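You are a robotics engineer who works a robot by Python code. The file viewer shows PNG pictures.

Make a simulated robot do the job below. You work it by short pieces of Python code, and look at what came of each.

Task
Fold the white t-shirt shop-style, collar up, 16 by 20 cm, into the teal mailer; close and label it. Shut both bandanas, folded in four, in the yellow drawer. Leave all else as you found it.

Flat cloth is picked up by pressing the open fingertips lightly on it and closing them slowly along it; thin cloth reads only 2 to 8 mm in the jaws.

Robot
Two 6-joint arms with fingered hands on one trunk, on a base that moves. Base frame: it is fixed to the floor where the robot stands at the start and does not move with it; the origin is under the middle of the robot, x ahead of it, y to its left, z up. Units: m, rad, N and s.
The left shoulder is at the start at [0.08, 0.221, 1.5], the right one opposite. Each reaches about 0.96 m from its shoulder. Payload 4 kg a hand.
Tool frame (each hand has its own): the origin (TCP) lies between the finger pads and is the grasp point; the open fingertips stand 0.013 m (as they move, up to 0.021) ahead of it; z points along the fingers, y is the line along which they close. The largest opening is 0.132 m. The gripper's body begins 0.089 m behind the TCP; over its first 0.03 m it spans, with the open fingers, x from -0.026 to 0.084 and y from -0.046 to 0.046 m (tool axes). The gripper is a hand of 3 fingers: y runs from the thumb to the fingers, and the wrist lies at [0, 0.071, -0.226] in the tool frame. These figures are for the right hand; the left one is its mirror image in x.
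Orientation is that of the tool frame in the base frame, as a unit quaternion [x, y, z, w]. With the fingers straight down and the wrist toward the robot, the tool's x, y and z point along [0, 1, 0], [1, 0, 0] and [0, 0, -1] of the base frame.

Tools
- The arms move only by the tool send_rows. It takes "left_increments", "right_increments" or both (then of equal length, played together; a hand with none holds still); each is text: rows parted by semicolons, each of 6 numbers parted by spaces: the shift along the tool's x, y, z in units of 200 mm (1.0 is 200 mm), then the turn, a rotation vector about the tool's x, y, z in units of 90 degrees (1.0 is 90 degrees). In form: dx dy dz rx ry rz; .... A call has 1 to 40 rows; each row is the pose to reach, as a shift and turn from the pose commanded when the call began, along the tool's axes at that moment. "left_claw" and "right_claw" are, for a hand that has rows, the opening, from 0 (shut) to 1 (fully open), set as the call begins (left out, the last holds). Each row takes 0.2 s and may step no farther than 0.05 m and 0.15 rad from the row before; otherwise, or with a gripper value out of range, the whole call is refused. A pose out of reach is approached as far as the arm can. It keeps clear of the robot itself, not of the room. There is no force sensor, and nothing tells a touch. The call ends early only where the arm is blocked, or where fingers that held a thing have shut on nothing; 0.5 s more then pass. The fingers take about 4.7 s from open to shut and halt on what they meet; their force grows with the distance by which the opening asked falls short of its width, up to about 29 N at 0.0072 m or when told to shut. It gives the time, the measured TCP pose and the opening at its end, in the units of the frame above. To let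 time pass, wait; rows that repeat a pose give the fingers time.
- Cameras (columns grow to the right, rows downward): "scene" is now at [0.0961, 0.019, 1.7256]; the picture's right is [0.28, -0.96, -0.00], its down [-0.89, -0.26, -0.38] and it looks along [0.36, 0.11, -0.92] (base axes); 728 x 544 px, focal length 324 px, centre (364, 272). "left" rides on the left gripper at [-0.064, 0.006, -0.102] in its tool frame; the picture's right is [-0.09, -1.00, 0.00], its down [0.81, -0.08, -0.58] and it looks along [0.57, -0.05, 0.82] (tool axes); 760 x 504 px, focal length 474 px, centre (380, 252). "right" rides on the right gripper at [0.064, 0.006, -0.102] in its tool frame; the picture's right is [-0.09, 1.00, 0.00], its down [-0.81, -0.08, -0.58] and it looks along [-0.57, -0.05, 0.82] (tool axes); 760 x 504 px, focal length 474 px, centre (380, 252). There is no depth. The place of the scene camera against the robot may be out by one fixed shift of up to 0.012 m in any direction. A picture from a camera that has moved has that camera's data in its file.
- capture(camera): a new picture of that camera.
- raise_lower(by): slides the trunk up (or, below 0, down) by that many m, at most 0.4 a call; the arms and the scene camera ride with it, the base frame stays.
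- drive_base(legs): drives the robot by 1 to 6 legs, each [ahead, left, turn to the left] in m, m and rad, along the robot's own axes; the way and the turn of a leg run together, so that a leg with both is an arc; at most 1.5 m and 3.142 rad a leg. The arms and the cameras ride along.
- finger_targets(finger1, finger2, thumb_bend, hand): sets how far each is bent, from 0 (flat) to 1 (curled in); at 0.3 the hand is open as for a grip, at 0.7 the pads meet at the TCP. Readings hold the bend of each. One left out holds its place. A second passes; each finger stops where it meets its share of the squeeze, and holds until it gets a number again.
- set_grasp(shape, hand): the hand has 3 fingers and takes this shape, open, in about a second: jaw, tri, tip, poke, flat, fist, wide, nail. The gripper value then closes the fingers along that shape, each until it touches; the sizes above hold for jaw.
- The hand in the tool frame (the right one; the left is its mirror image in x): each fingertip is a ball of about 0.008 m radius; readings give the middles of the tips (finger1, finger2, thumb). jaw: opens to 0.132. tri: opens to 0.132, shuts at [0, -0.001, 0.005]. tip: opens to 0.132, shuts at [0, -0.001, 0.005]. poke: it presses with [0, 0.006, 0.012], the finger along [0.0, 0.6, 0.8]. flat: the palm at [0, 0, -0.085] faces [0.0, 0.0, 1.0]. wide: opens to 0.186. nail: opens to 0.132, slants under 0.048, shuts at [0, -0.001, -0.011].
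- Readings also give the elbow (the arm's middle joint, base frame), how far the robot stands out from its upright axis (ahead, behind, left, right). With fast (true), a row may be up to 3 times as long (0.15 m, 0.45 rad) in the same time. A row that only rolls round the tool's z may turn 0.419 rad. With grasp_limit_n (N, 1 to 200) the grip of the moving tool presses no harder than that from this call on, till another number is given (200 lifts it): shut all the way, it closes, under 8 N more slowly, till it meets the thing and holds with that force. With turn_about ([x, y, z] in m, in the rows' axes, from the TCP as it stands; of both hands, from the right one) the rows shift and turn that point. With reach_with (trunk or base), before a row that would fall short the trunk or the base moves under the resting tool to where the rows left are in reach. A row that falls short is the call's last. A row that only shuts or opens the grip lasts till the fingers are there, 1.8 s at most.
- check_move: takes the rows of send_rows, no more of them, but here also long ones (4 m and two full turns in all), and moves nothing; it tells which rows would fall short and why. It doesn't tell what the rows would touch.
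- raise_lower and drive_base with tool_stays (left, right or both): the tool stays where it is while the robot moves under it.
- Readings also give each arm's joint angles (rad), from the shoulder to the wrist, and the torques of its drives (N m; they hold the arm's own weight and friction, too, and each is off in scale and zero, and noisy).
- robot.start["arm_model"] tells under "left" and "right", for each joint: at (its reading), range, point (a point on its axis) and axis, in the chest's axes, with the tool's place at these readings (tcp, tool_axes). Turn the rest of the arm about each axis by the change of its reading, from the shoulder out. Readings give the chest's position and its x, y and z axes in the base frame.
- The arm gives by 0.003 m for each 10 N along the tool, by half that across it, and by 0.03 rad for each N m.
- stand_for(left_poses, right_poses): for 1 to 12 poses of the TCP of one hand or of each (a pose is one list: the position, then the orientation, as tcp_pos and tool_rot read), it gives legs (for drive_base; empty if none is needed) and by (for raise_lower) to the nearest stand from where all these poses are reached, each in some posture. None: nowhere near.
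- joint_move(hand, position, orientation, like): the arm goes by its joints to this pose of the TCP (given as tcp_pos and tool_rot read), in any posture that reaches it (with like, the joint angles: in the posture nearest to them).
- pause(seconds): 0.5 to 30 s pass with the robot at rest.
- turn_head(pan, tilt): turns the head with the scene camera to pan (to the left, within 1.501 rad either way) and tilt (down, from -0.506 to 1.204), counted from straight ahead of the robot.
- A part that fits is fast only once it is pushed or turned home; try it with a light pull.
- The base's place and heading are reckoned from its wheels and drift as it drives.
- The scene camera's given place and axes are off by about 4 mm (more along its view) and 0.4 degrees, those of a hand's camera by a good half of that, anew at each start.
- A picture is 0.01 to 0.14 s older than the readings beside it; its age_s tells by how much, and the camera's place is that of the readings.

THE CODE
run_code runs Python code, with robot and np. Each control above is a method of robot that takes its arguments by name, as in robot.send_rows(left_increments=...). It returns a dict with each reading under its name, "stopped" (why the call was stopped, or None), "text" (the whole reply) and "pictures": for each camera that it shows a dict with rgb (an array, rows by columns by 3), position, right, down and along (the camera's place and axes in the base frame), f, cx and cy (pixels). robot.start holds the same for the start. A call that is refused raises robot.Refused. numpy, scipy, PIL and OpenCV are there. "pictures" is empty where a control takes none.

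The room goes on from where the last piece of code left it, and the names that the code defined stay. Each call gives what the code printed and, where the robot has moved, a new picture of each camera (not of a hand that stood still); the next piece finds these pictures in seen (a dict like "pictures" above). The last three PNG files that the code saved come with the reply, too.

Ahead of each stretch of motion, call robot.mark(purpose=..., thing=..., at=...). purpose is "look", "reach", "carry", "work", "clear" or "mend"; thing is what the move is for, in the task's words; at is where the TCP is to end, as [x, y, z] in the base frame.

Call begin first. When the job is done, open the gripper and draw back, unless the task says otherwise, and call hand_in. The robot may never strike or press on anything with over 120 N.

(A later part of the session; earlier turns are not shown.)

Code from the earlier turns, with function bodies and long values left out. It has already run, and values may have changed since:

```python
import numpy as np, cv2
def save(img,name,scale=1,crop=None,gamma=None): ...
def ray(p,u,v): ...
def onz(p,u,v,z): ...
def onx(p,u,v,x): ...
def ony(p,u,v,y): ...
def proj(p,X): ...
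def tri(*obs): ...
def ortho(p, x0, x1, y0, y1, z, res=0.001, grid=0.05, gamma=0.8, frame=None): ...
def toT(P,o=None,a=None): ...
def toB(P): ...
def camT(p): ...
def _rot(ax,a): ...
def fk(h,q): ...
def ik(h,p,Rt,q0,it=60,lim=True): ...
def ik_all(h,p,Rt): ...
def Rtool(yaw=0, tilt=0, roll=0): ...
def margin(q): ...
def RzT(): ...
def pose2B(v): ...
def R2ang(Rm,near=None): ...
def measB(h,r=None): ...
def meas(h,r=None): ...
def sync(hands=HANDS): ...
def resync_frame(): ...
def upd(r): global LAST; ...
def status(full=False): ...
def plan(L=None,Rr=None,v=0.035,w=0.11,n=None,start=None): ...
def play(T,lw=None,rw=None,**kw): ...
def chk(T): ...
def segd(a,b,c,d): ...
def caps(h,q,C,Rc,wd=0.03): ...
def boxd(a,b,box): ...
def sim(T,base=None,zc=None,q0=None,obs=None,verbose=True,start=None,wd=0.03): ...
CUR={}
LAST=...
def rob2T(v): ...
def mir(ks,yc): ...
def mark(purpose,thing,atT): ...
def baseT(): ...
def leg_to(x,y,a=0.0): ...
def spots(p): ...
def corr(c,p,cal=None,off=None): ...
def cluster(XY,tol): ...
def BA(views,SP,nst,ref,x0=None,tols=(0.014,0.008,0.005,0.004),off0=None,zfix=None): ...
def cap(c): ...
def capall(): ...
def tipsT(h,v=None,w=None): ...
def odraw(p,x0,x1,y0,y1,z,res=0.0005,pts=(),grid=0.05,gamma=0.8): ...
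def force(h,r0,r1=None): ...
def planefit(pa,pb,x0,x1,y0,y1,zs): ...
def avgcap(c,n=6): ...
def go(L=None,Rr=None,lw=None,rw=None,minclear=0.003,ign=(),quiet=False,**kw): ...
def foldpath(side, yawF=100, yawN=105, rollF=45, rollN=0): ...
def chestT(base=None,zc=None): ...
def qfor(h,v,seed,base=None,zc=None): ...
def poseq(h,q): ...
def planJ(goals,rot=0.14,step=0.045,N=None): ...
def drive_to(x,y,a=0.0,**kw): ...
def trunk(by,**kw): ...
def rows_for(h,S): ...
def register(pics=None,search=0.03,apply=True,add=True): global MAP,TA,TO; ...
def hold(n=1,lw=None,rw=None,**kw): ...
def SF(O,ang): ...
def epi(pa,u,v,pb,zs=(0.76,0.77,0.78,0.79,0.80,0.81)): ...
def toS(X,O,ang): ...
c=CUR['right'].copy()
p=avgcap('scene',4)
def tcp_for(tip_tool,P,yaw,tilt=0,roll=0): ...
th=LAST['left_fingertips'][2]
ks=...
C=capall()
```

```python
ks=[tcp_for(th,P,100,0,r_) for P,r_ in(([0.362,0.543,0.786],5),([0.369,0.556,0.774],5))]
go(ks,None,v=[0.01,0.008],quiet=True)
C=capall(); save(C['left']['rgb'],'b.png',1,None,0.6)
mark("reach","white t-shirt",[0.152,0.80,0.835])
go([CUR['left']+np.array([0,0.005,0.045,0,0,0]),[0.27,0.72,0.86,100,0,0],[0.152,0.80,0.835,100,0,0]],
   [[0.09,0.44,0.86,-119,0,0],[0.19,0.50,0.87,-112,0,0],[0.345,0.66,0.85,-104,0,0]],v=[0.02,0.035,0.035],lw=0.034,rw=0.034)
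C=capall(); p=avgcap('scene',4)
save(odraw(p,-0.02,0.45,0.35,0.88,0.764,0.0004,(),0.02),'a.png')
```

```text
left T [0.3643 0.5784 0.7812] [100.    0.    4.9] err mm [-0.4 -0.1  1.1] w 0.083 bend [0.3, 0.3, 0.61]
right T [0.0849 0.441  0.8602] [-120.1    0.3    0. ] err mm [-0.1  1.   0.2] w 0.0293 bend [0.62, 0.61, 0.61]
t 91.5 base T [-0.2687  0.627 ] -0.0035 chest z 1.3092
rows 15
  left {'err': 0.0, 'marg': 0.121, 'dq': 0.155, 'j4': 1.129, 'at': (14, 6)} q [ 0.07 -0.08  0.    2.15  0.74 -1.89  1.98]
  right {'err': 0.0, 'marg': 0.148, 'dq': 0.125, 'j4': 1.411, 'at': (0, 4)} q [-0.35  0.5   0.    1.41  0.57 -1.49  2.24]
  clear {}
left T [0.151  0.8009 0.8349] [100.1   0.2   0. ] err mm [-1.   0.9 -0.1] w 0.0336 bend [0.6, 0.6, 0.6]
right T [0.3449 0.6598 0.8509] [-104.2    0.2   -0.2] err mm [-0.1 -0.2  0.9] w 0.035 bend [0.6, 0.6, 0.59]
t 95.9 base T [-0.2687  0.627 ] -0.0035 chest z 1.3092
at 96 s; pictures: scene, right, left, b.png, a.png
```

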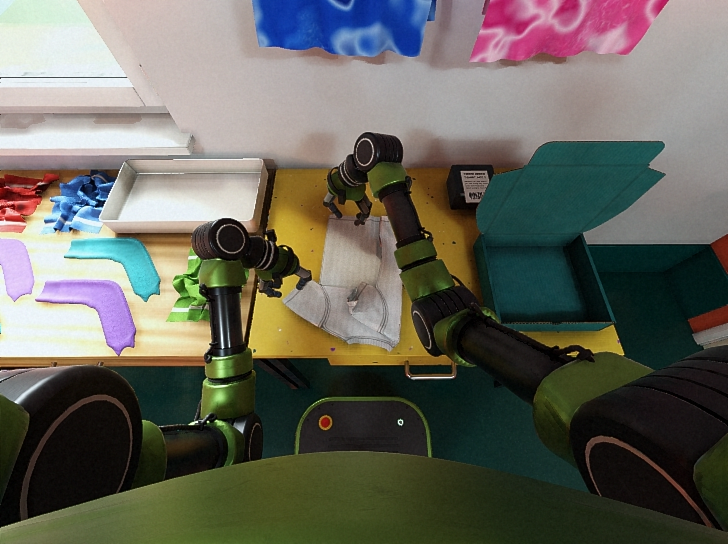

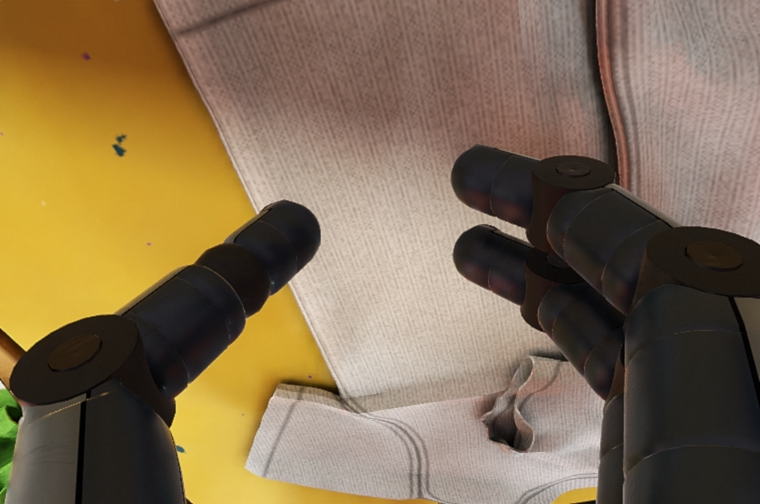

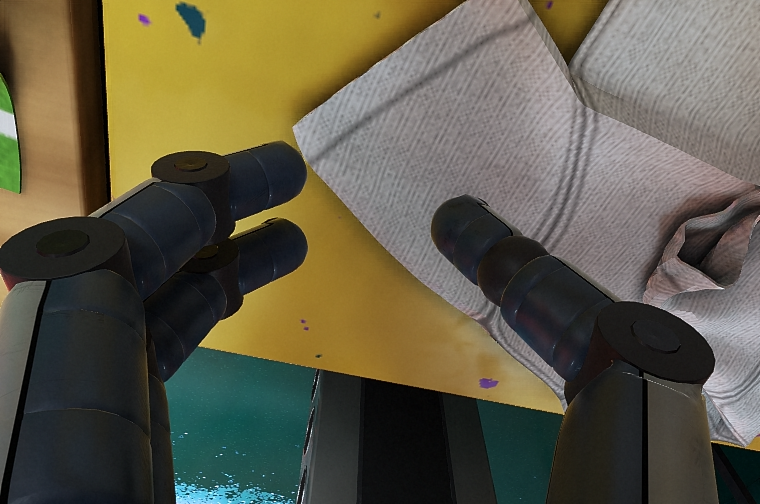

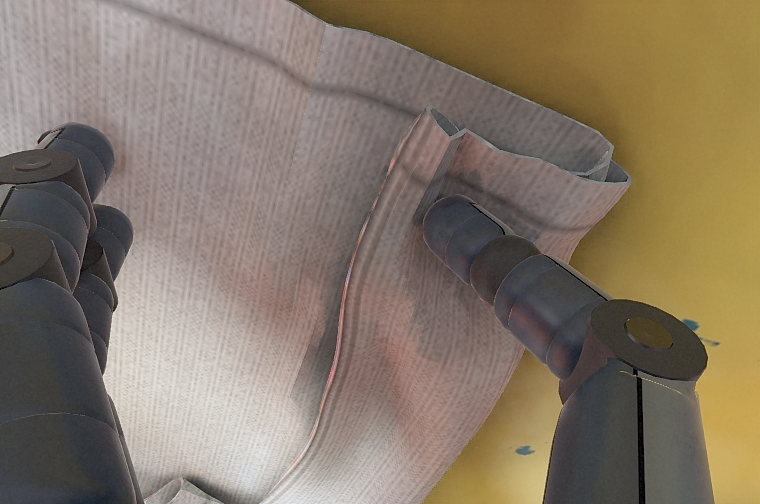

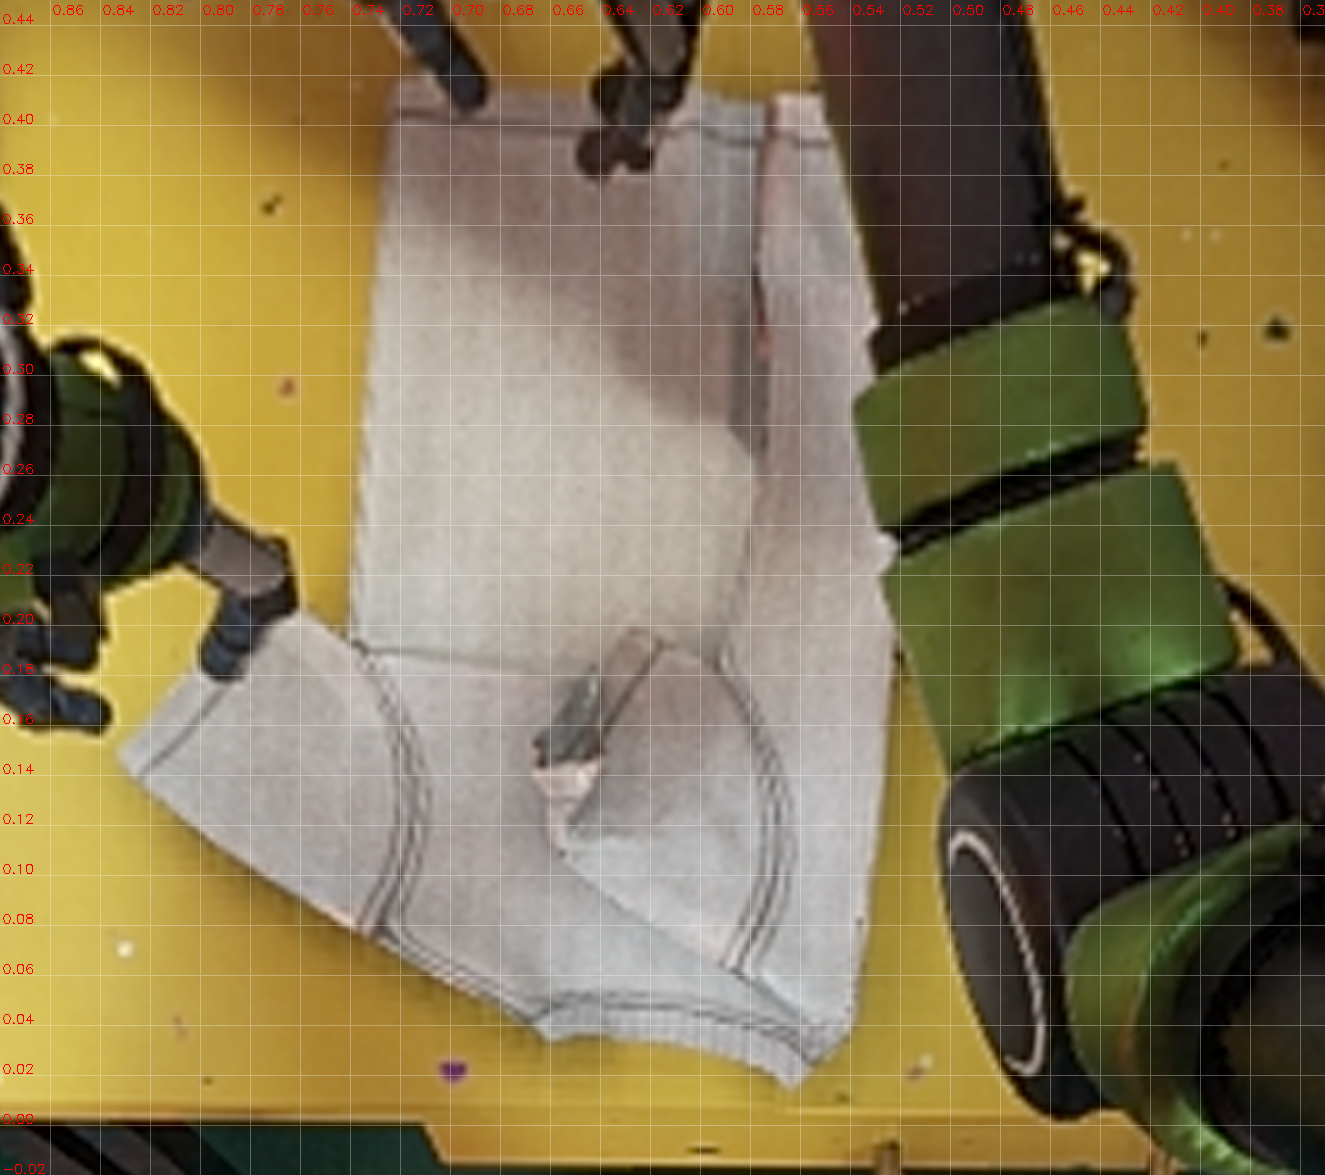

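```python
C=capall()
print(onz(C['right'],153,0,0.764),onz(C['right'],240,175,0.764),onz(C['right'],340,395,0.764),onz(C['left'],293,127,0.764))
mark("reach","white t-shirt",[0.373,0.699,0.775])
go([[0.157,0.796,0.80,100,0,0],[0.158,0.795,0.7728,100,0,0]],[[0.371,0.696,0.80,-96,0,0],[0.373,0.698,0.7728,-95,0,0]],v=[0.025,0.01],lw=0.031,rw=0.031)
C=capall(); save(np.hstack([C['left']['rgb'],C['right']['rgb']]),'a.png',1,None,0.7)
```

```text
[0.412  0.7219 0.764 ] [0.3421 0.7261 0.764 ] [0.1915 0.7407 0.764 ] [0.144  0.8306 0.764 ]
rows 7
  left {'err': 0.0, 'marg': 0.139, 'dq': 0.03, 'j4': 1.995, 'at': (0, 6)} q [ 0.06 -0.11  0.    1.99  0.7  -1.73  1.87]
  right {'err': 0.0, 'marg': 0.543, 'dq': 0.125, 'j4': 0.948, 'at': (0, 6)} q [-0.39  0.64  0.    0.95  0.64 -1.29  1.96]
  clear {}
left T [0.1573 0.7951 0.7754] [100.1   0.3   0.1] err mm [-0.7  0.1  2.6] w 0.0317 bend [0.61, 0.61, 0.61]
right T [0.3733 0.6975 0.7755] [-95.2   0.1  -0.1] err mm [ 0.3 -0.5  2.7] w 0.0314 bend [0.6, 0.61, 0.6]
t 97.7 base T [-0.2687  0.627 ] -0.0035 chest z 1.3095
at 98 s; pictures: scene, right, left, a.png
```

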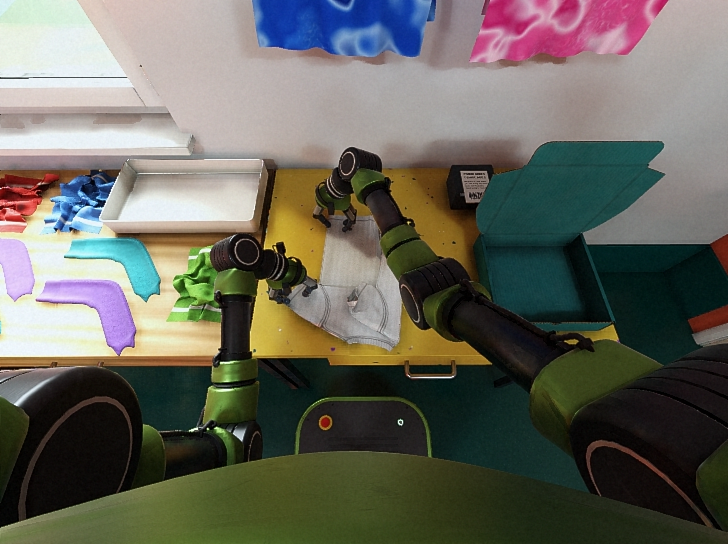

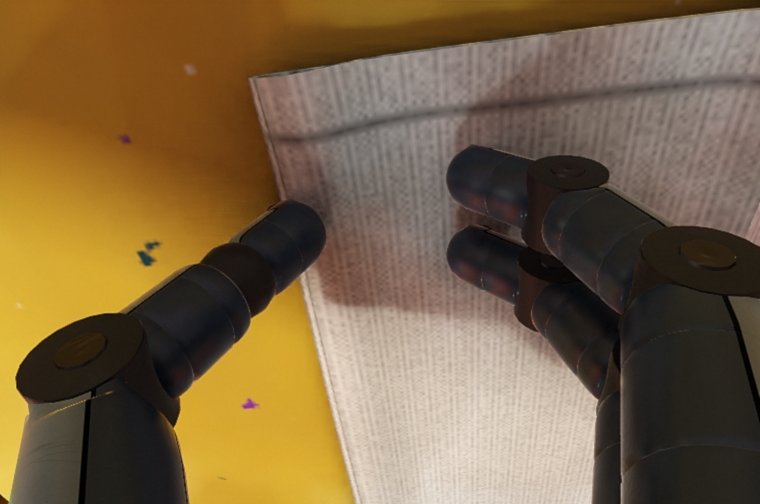

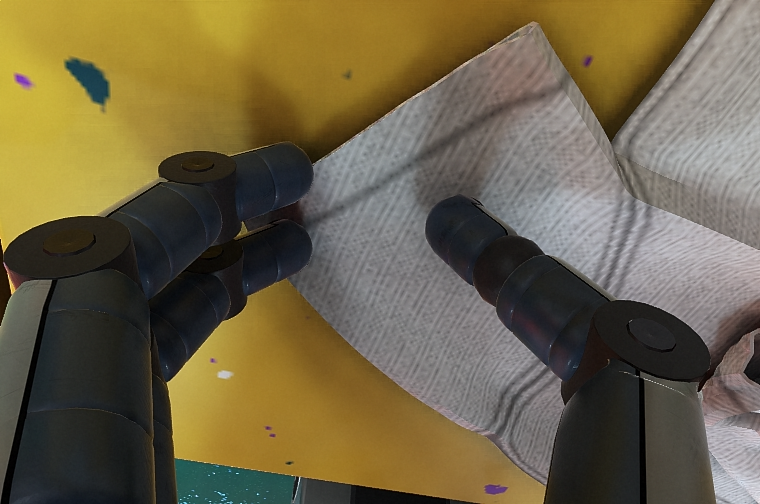

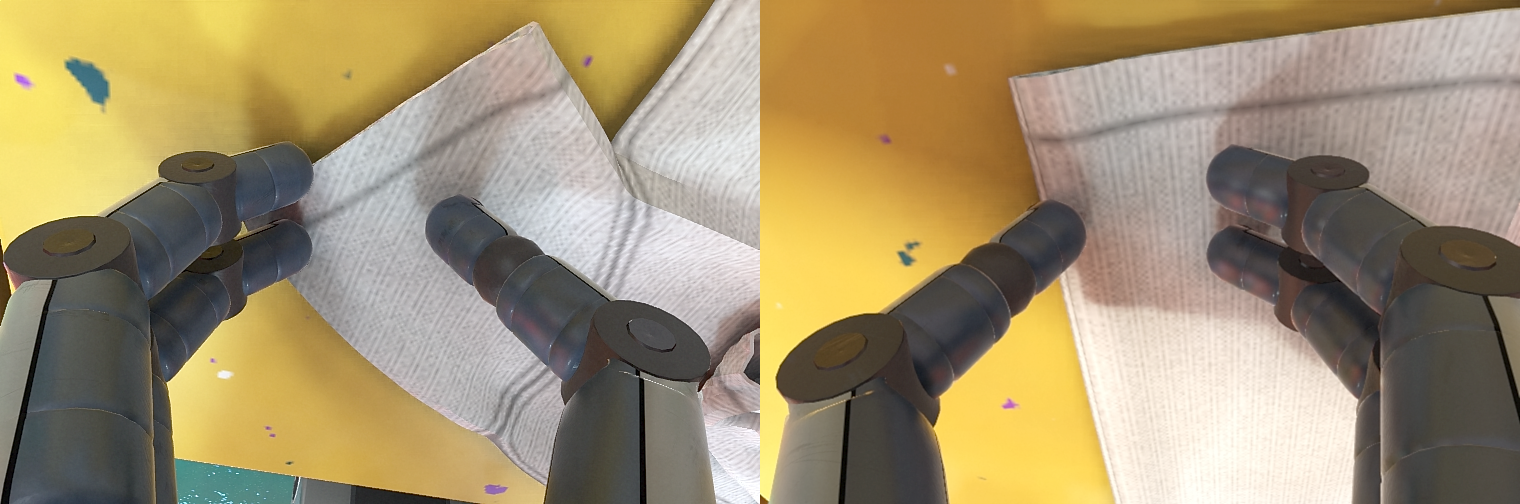

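```python
def pinch(dl=None,dr=None,n=6):
    T={}
    f=np.linspace(0,1,n+1)[1:,None]
    if dl is not None: T['left']=CUR['left']+f*np.r_[dl,np.zeros(6-len(dl))]
    if dr is not None: T['right']=CUR['right']+f*np.r_[dr,np.zeros(6-len(dr))]
    for h in T: T[h]=np.vstack([T[h],T[h][-1:],T[h][-1:]])
    play(T,lw=0 if dl is not None else None,rw=0 if dr is not None else None); status()
    for h in T:
        t=np.array(LAST[h+'_fingertips']); print(h,'gap mm',np.round((t[:2,1]-t[2,1])*1000,1))
mark("work","white t-shirt",[0.372,0.685,0.775])
pinch([0.002,-0.013,0],[-0.001,-0.013,0])
C=capall(); p=avgcap('scene',4)
save(odraw(p,-0.02,0.45,0.35,0.88,0.764,0.0004,(),0.02),'a.png')
```

```text
left T [0.1592 0.7829 0.7757] [100.1   0.3   0. ] err mm [-0.8  0.9  2.9] w 0.0 bend [0.71, 0.72, 0.7]
right T [0.3724 0.6849 0.7757] [-95.1   0.1  -0. ] err mm [ 0.4 -0.1  2.9] w 0.0 bend [0.71, 0.71, 0.7]
t 99.9 base T [-0.2687  0.627 ] -0.0035 chest z 1.3092
left gap mm [10.3 11.8]
right gap mm [14.8 14. ]
at 100 s; pictures: scene, right, left, a.png
```

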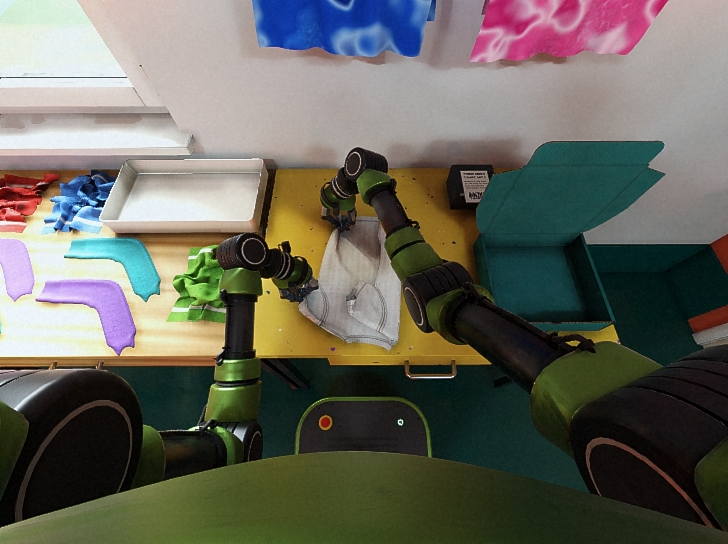

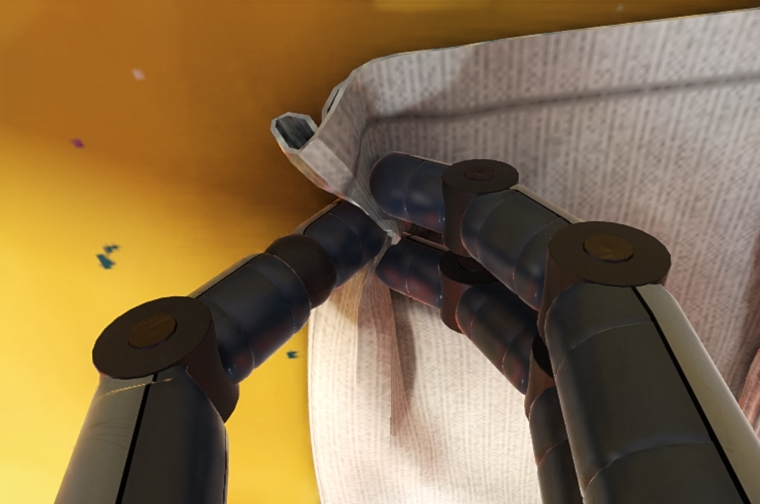

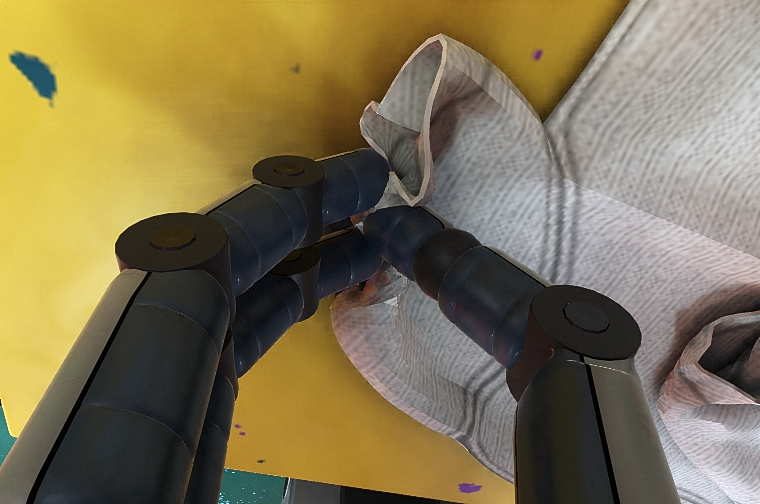

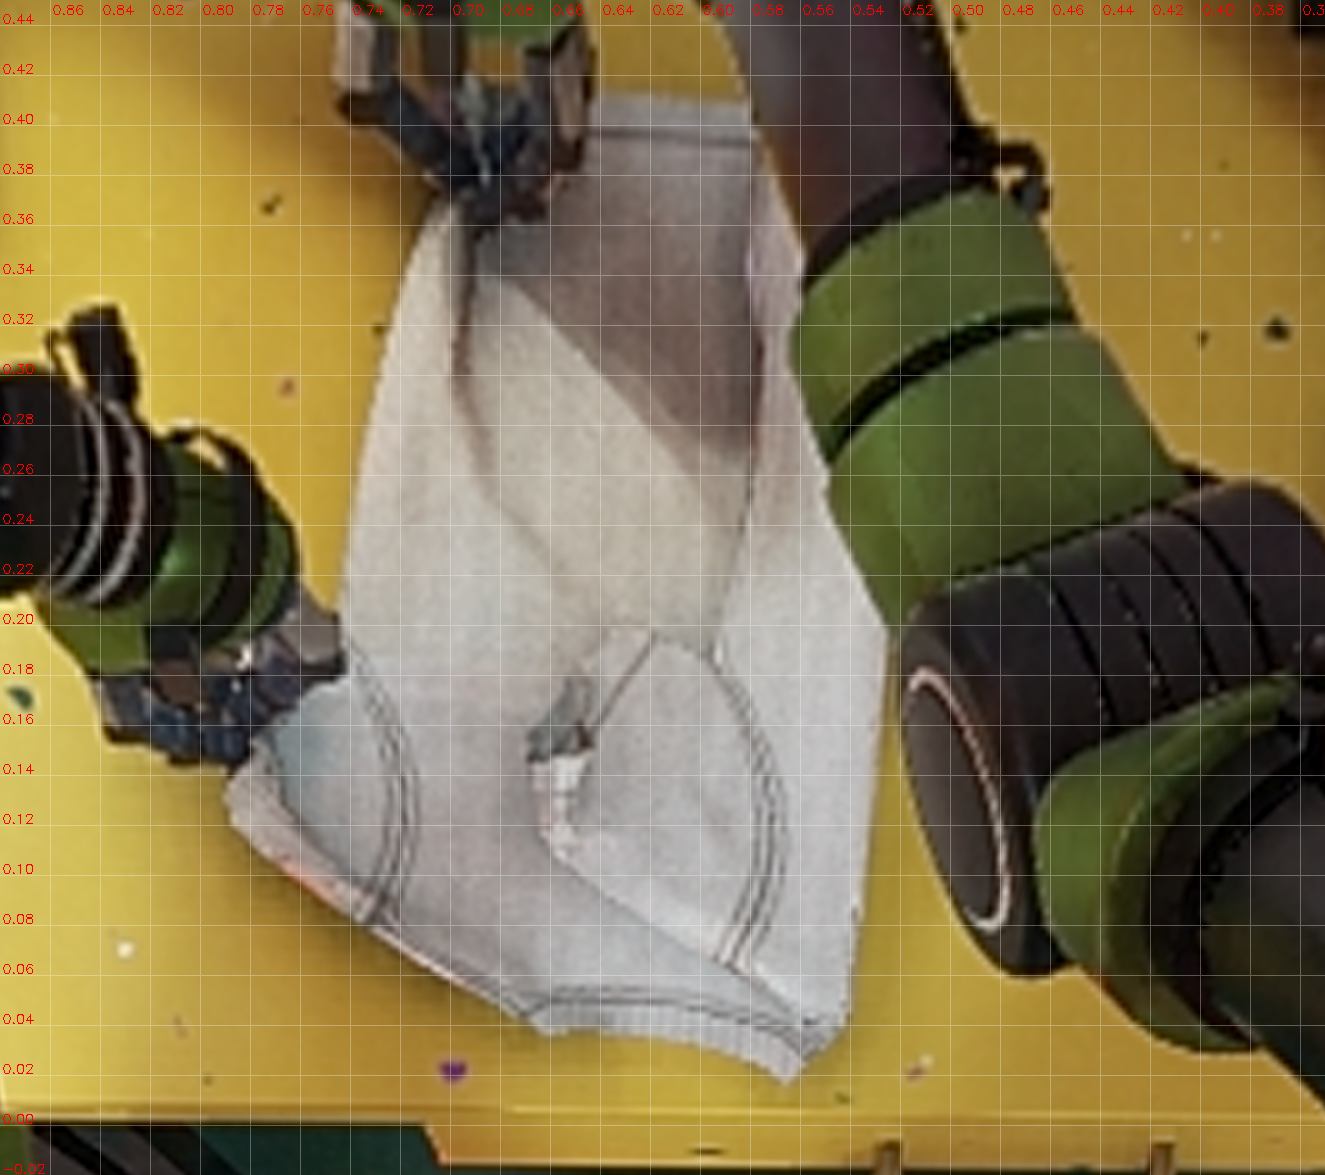

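```python
sf=SF((0.030,0.614),-5)
Rk=[sf(0.335,0.101,0.792,-95,0,8),sf(0.335,0.090,0.803,-95,0,25),sf(0.335,0.075,0.802,-95,0,42),sf(0.335,0.066,0.793,-95,0,55)]
Lk=[sf(0.115,0.148,0.832,103,0,0),sf(0.115,0.08,0.855,106,0,5),sf(0.115,0.03,0.835,106,0,12),sf(0.115,0.006,0.794,104,0,20)]
mark("work","white t-shirt",Lk[-1])
go(Lk,Rk,v=0.02,w=0.08)
C=capall(); p=avgcap('scene',4)
save(odraw(p,-0.02,0.45,0.35,0.88,0.764,0.0004,(),0.02),'a.png')
```

```text
rows 15
  left {'err': 0.0, 'marg': 0.244, 'dq': 0.082, 'j4': 1.87, 'at': (3, 6)} q [-0.67  0.09  0.    1.87  0.16 -1.62  2.49]
  right {'err': 0.0, 'marg': 0.494, 'dq': 0.113, 'j4': 0.611, 'at': (14, 6)} q [-0.04  0.6   0.    0.61  1.68 -1.51  1.28]
  clear {'arms': (0.052, 14, 'wrist', 'elbow'), 'table': (0.046, 14, 'right', 'wrist'), 'lid': (0.028, 14, 'right', 'fore'), 'disp': (0.05, 14, 'right', 'wrist')}
left T [0.1446 0.6094 0.7946] [104.1   0.1  19.6] err mm [-0.4 -0.6  0.6] w 0.0 bend [0.72, 0.72, 0.71]
right T [0.3702 0.6498 0.7929] [-95.1   0.1  55. ] err mm [ 0.8 -0.7 -0.1] w 0.0 bend [0.71, 0.72, 0.7]
t 104.0 base T [-0.2687  0.627 ] -0.0035 chest z 1.3092
at 104 s; pictures: scene, right, left, a.png
```

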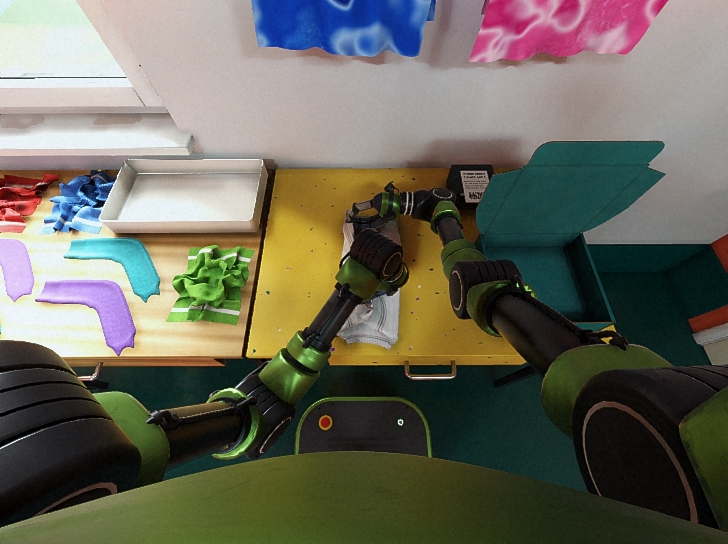

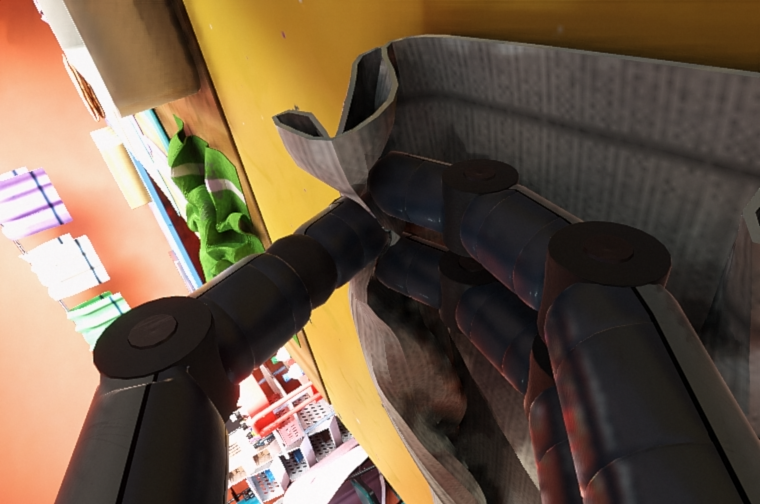

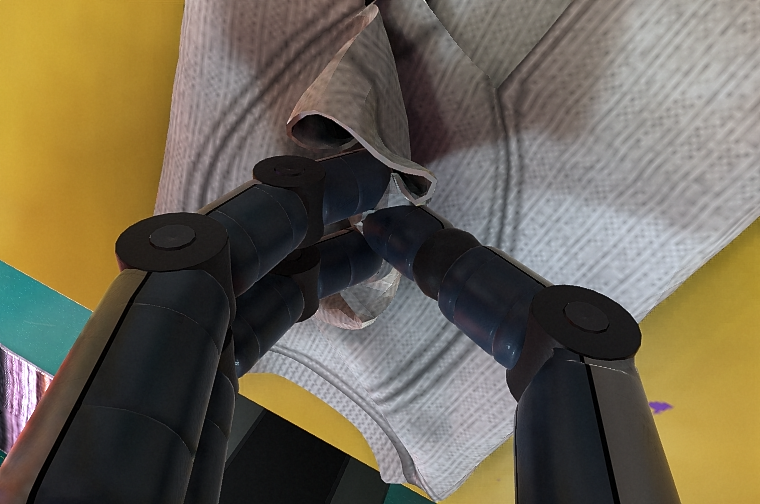

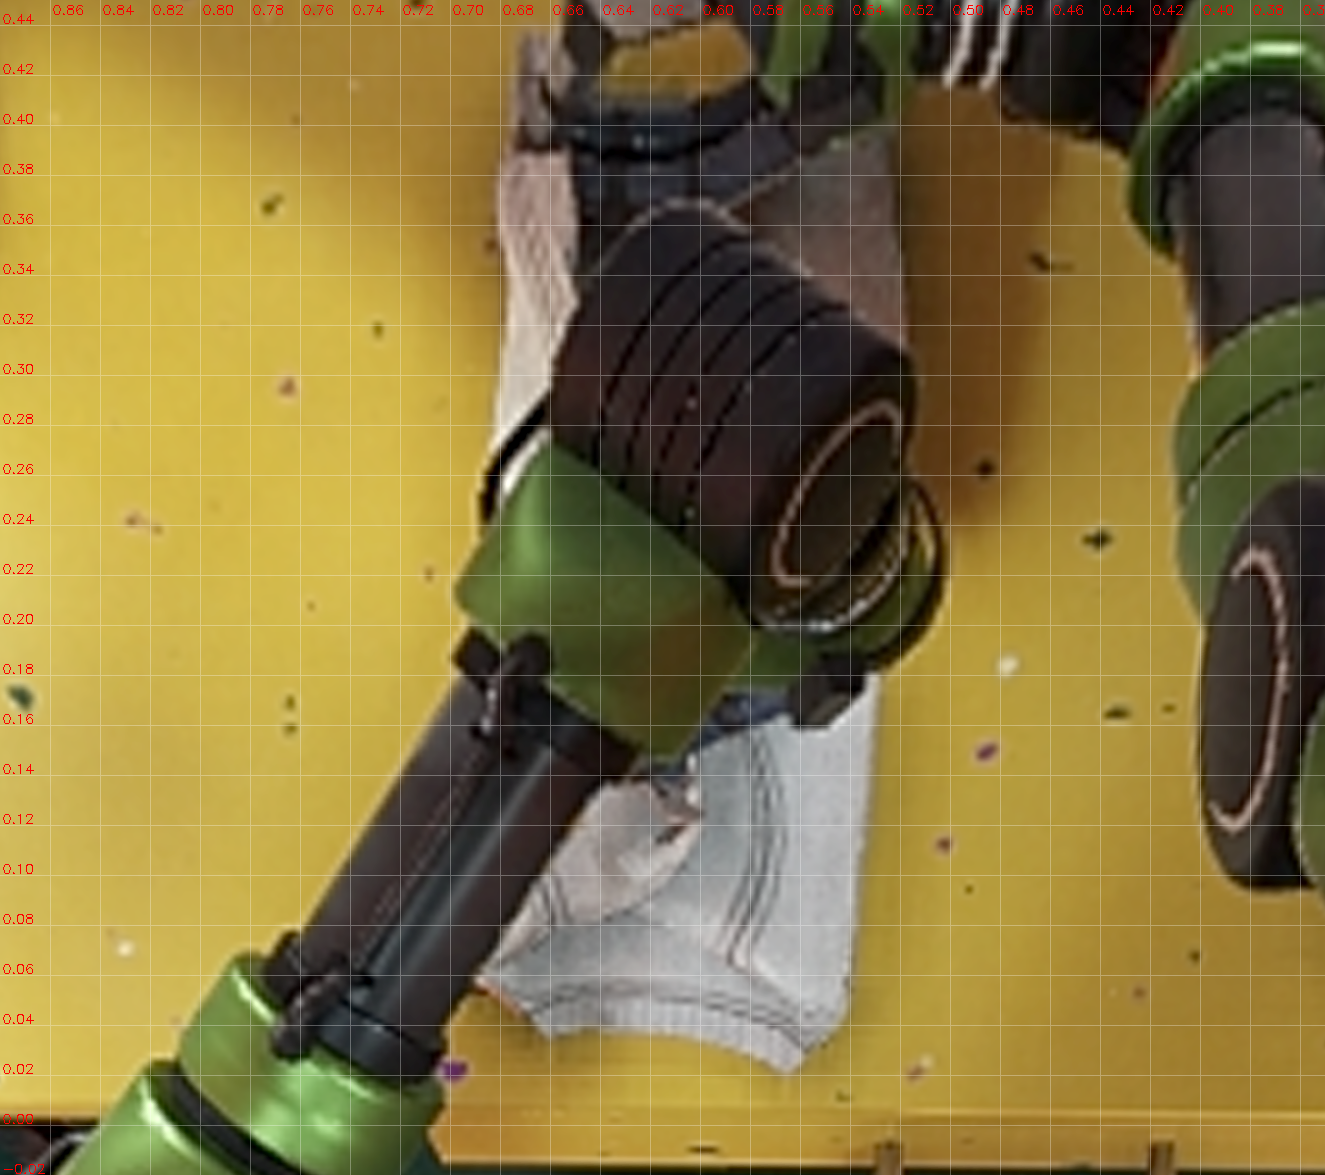

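```python
lc=C['left']; O=np.array([0.030,0.614]); an=-5
for n_,X in dict(a=onz(lc,185,0,0.772),b=onz(lc,156,208,0.772),c=onz(lc,759,216,0.766),d=onz(lc,640,316,0.766)).items(): print(n_,np.round(X,3),toS(X,O,an))
c=CUR['right'].copy()
mark("clear","white t-shirt",c)
go(None,[c+np.array([0,-0.003,0.002,0,0,-3])],rw=0.028,n=[4],quiet=True)
C=capall(); save(C['right']['rgb'],'a.png',1.6,None,0.7)
```

```text
a [0.172 0.687 0.772] [0.135 0.085]
b [0.098 0.691 0.772] [0.061 0.082]
c [0.182 0.523 0.766] [ 0.159 -0.077]
d [0.142 0.529 0.766] [ 0.119 -0.075]
left T [0.1445 0.6096 0.7945] [104.    0.   19.6] err mm [-0.6 -0.3  0.5] w 0.0 bend [0.72, 0.72, 0.71]
right T [0.3694 0.6483 0.7957] [-95.1  -0.1  52. ] err mm [-0.1  0.8  0.7] w 0.0283 bend [0.61, 0.61, 0.61]
t 106.5 base T [-0.2687  0.627 ] -0.0035 chest z 1.3092
at 107 s; pictures: scene, right, a.png
```

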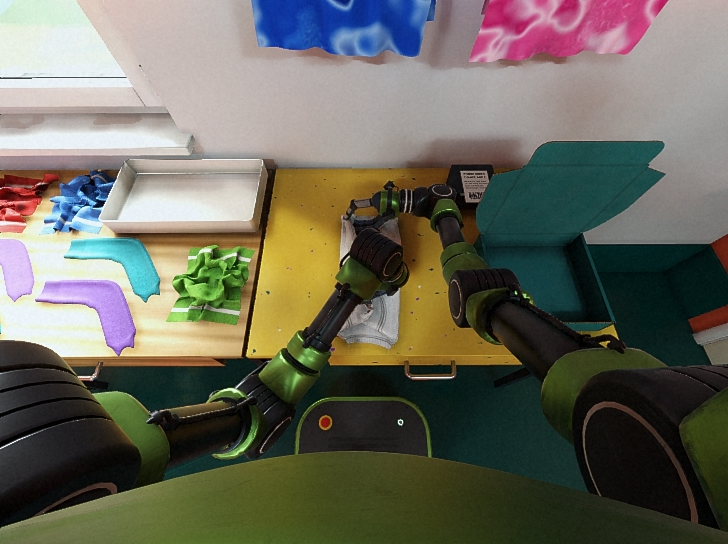

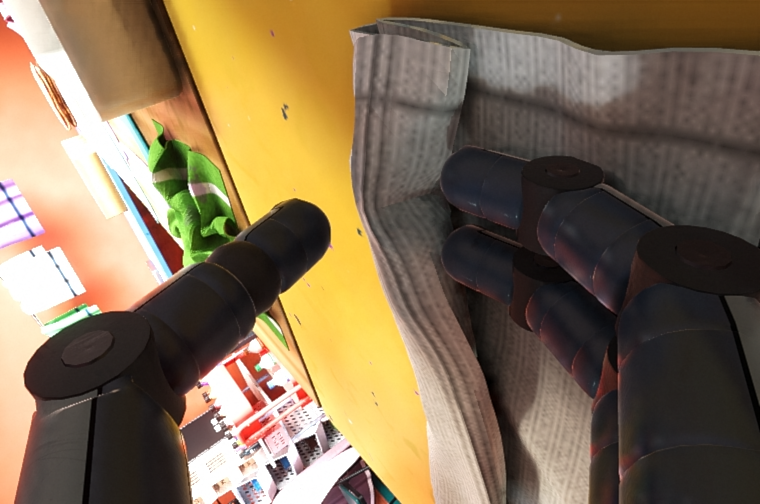

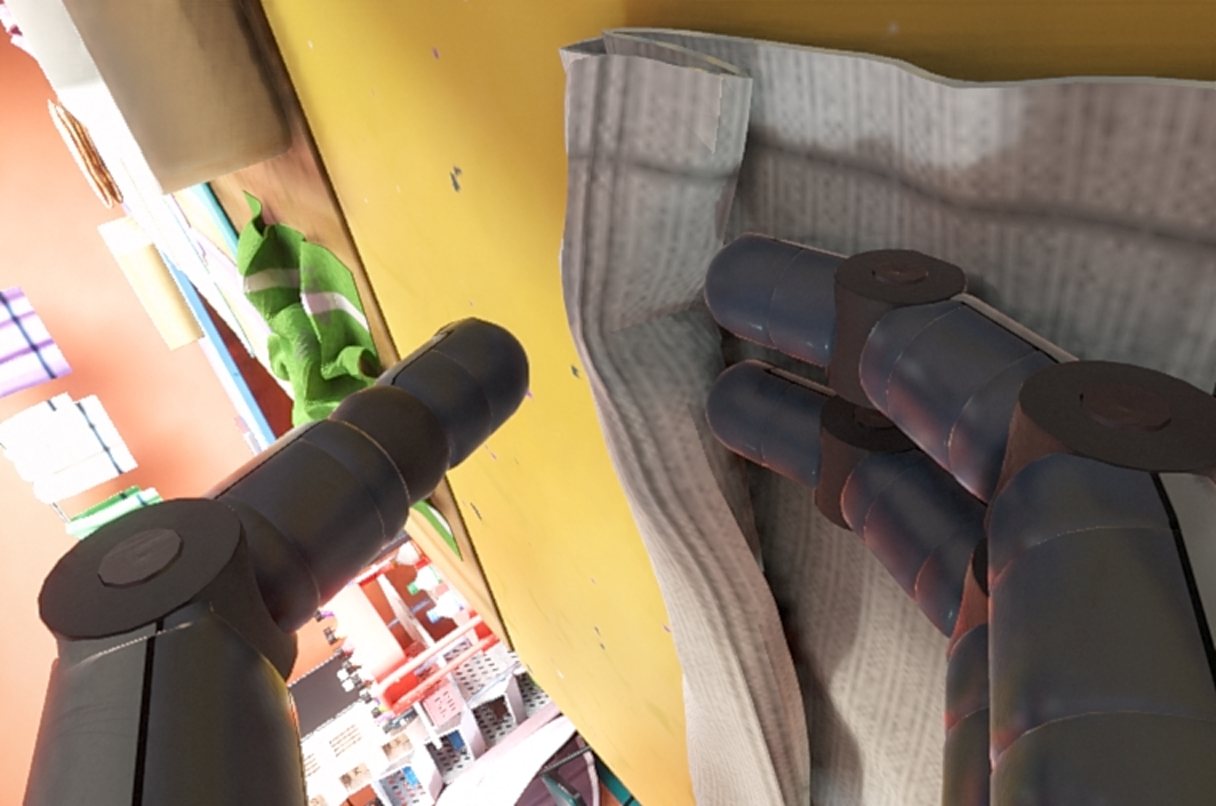

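```python
c=CUR['left'].copy()
go([c+np.array([0,-0.002,0.001,0,0,0])],None,lw=0.028,n=[4],quiet=True)
mark("work","white t-shirt",[0.14,0.56,0.787])
go([[0.143,0.59,0.79,104,0,10],[0.141,0.558,0.787,104,0,3]],None,v=0.012,quiet=True)
C=capall(); save(C['left']['rgb'],'b.png',1,None,0.8)
cr=CUR['right'].copy()
mark("reach","white t-shirt",[0.375,0.67,0.81])
go([[0.14,0.558,0.835,106,0,0],[0.11,0.70,0.86,115,0,0],[0.09,0.80,0.86,120,0,0]],
   [cr+np.array([0,-0.012,0.01,0,0,-4]),[0.372,0.645,0.822,-98,0,25],[0.377,0.672,0.812,-100,0,-3]],rw=0.085,v=[0.02,0.035,0.03])
C=capall(); p=avgcap('scene',4)
save(odraw(p,-0.02,0.45,0.35,0.88,0.764,0.0004,(),0.02),'a.png')
```

```text
left T [0.1443 0.6083 0.7949] [104.    0.   19.7] err mm [-0.8  0.4 -0.1] w 0.0293 bend [0.62, 0.61, 0.61]
right T [0.3694 0.6484 0.7956] [-95.1  -0.1  52. ] err mm [-0.   0.9  0.6] w 0.0283 bend [0.61, 0.61, 0.61]
t 108.3 base T [-0.2687  0.627 ] -0.0035 chest z 1.3092
left T [0.1403 0.558  0.7877] [104.    0.1   2.9] err mm [-0.7 -0.   0.7] w 0.029 bend [0.62, 0.61, 0.61]
right T [0.3694 0.6484 0.7956] [-95.1  -0.1  52. ] err mm [-0.   0.9  0.6] w 0.0283 bend [0.61, 0.61, 0.61]
t 110.3 base T [-0.2687  0.627 ] -0.0035 chest z 1.3092
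rows 13
  left {'err': 0.0, 'marg': 0.151, 'dq': 0.104, 'j4': 1.915, 'at': (12, 4)} q [ 0.06 -0.28  0.    2.41  0.62 -1.74  2.27]
  right {'err': 0.0, 'marg': 0.519, 'dq': 0.127, 'j4': 0.749, 'at': (0, 6)} q [-0.37  0.61  0.    1.12  0.55 -1.39  2.1 ]
  clear {'arms': (0.059, 2, 'palm', 'fore'), 'table': (0.064, 0, 'right', 'wrist'), 'lid': (0.023, 2, 'right', 'fore'), 'disp': (0.053, 0, 'right', 'wrist')}
left T [0.0887 0.8002 0.8601] [119.8   0.2  -0.1] err mm [-1.3  0.2  0.1] w 0.029 bend [0.62, 0.61, 0.61]
right T [0.3768 0.6731 0.8128] [-100.2    0.2   -3.2] err mm [-0.2  1.1  0.8] w 0.0854 bend [0.44, 0.44, 0.44]
t 113.6 base T [-0.2687  0.627 ] -0.0035 chest z 1.3092
at 114 s; pictures: scene, right, left, b.png, a.png
```

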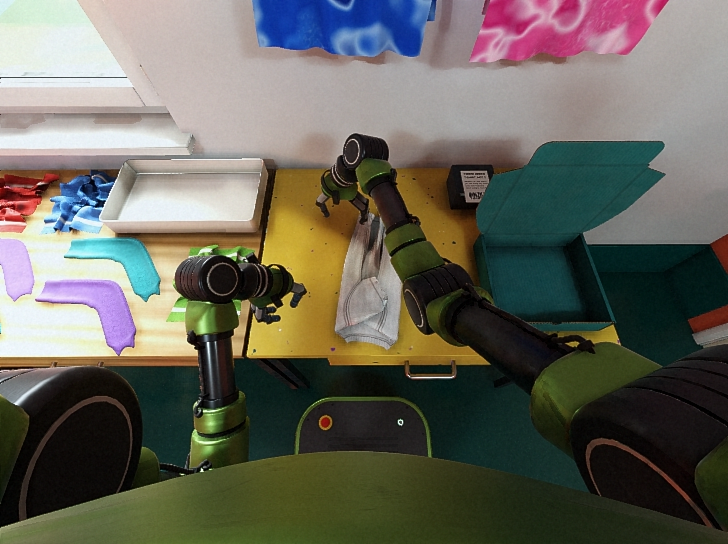

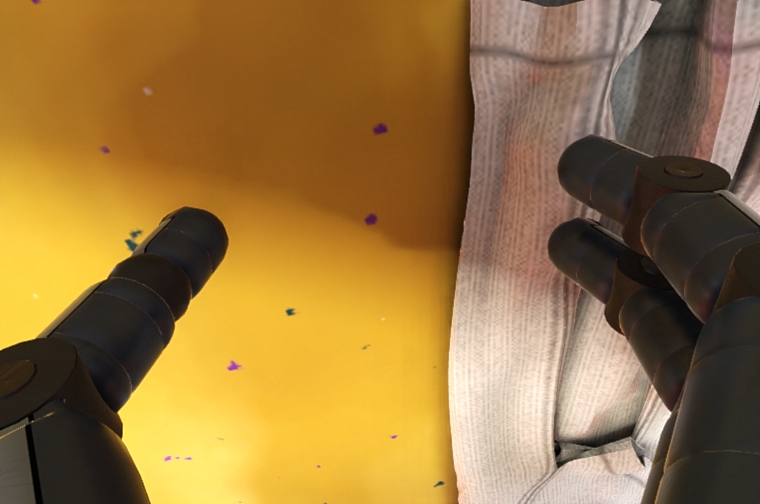

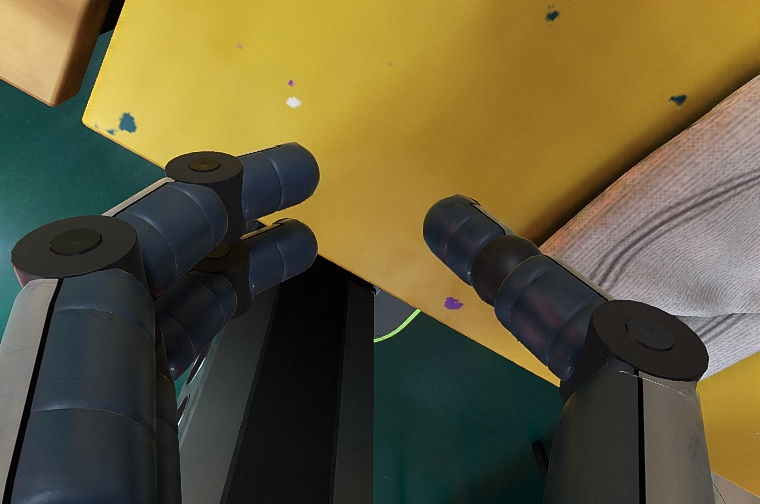

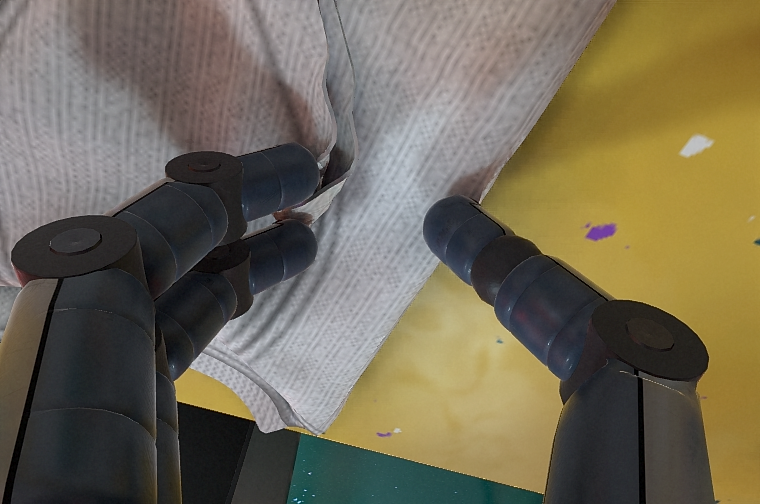

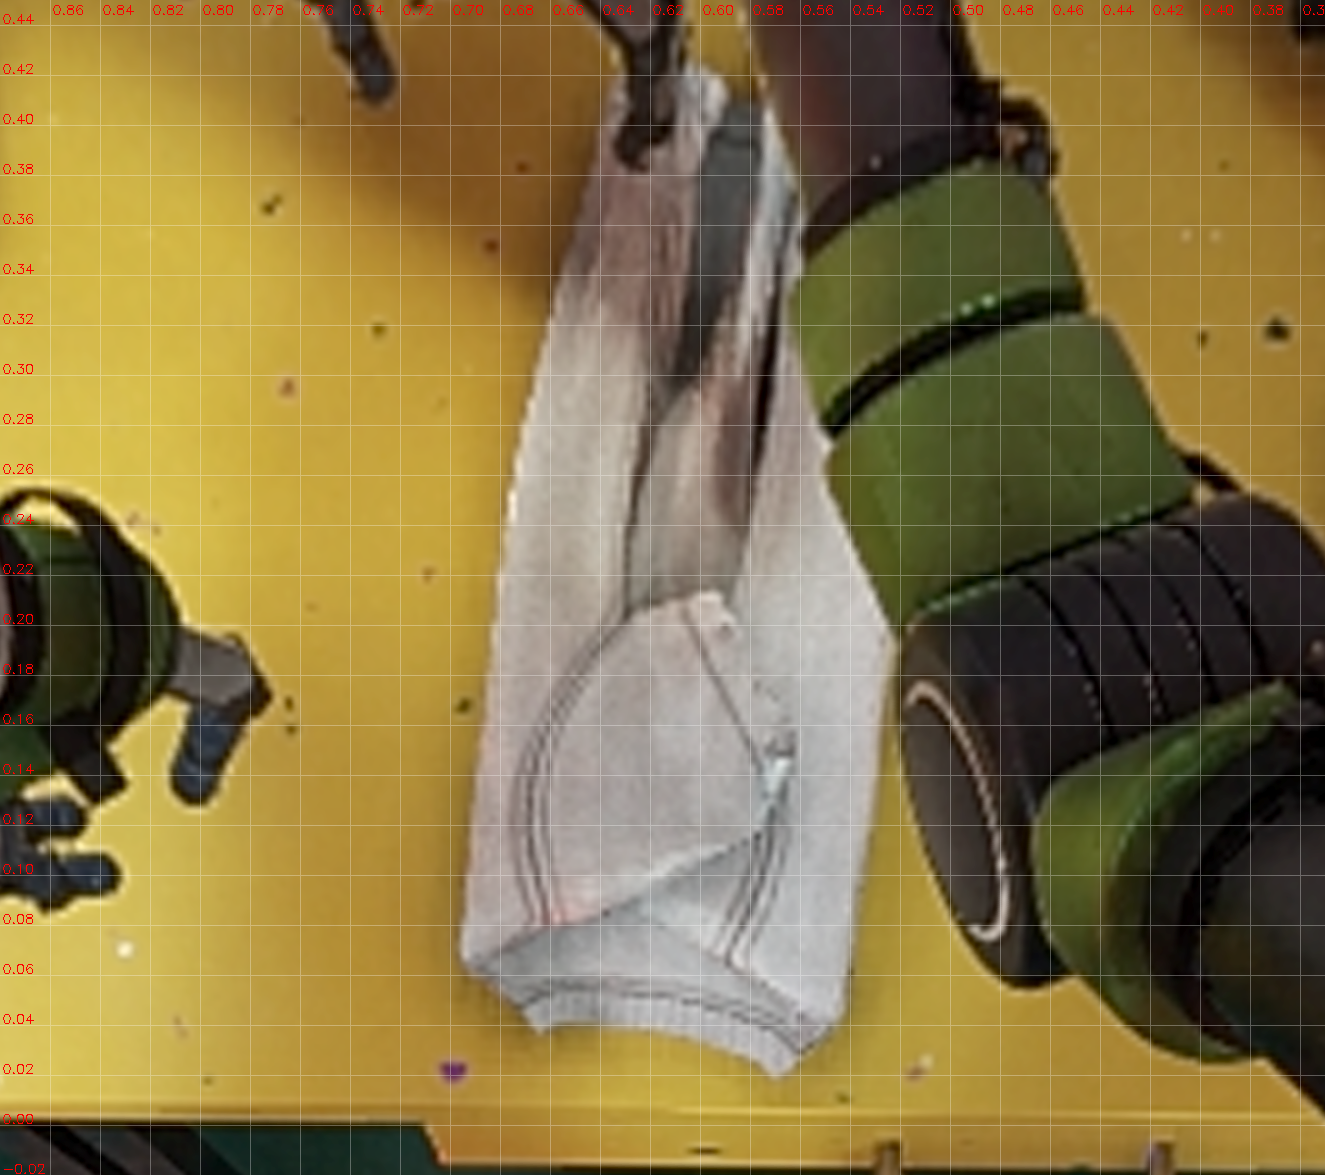

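```python
mark("mend","white t-shirt",[0.385,0.578,0.776])
go(None,[[0.385,0.62,0.83,-98,0,0],[0.388,0.578,0.825,-96,0,0]],v=0.025,rw=0.075)
C=capall()
save(odraw(C['right'],0.2,0.45,0.46,0.72,0.768,0.00025,tipsT('right'),0.02,0.7),'a.png')
save(odraw(C['scene'],-0.02,0.45,0.44,0.76,0.766,0.0004,(),0.02),'b.png')
```

```text
rows 6
  right {'err': 0.0, 'marg': 0.442, 'dq': 0.04, 'j4': 1.145, 'at': (5, 6)} q [-0.18  0.57  0.    1.22  0.66 -1.56  1.93]
  clear {}
left T [0.0887 0.7999 0.8602] [119.8   0.2   0. ] err mm [-1.3 -0.1  0.2] w 0.029 bend [0.62, 0.61, 0.61]
right T [0.3877 0.5794 0.8257] [-96.2   0.3   0.2] err mm [-0.3  1.4  0.7] w 0.0749 bend [0.47, 0.47, 0.47]
t 115.2 base T [-0.2687  0.627 ] -0.0035 chest z 1.3092
at 115 s; pictures: scene, right, a.png, b.png
```

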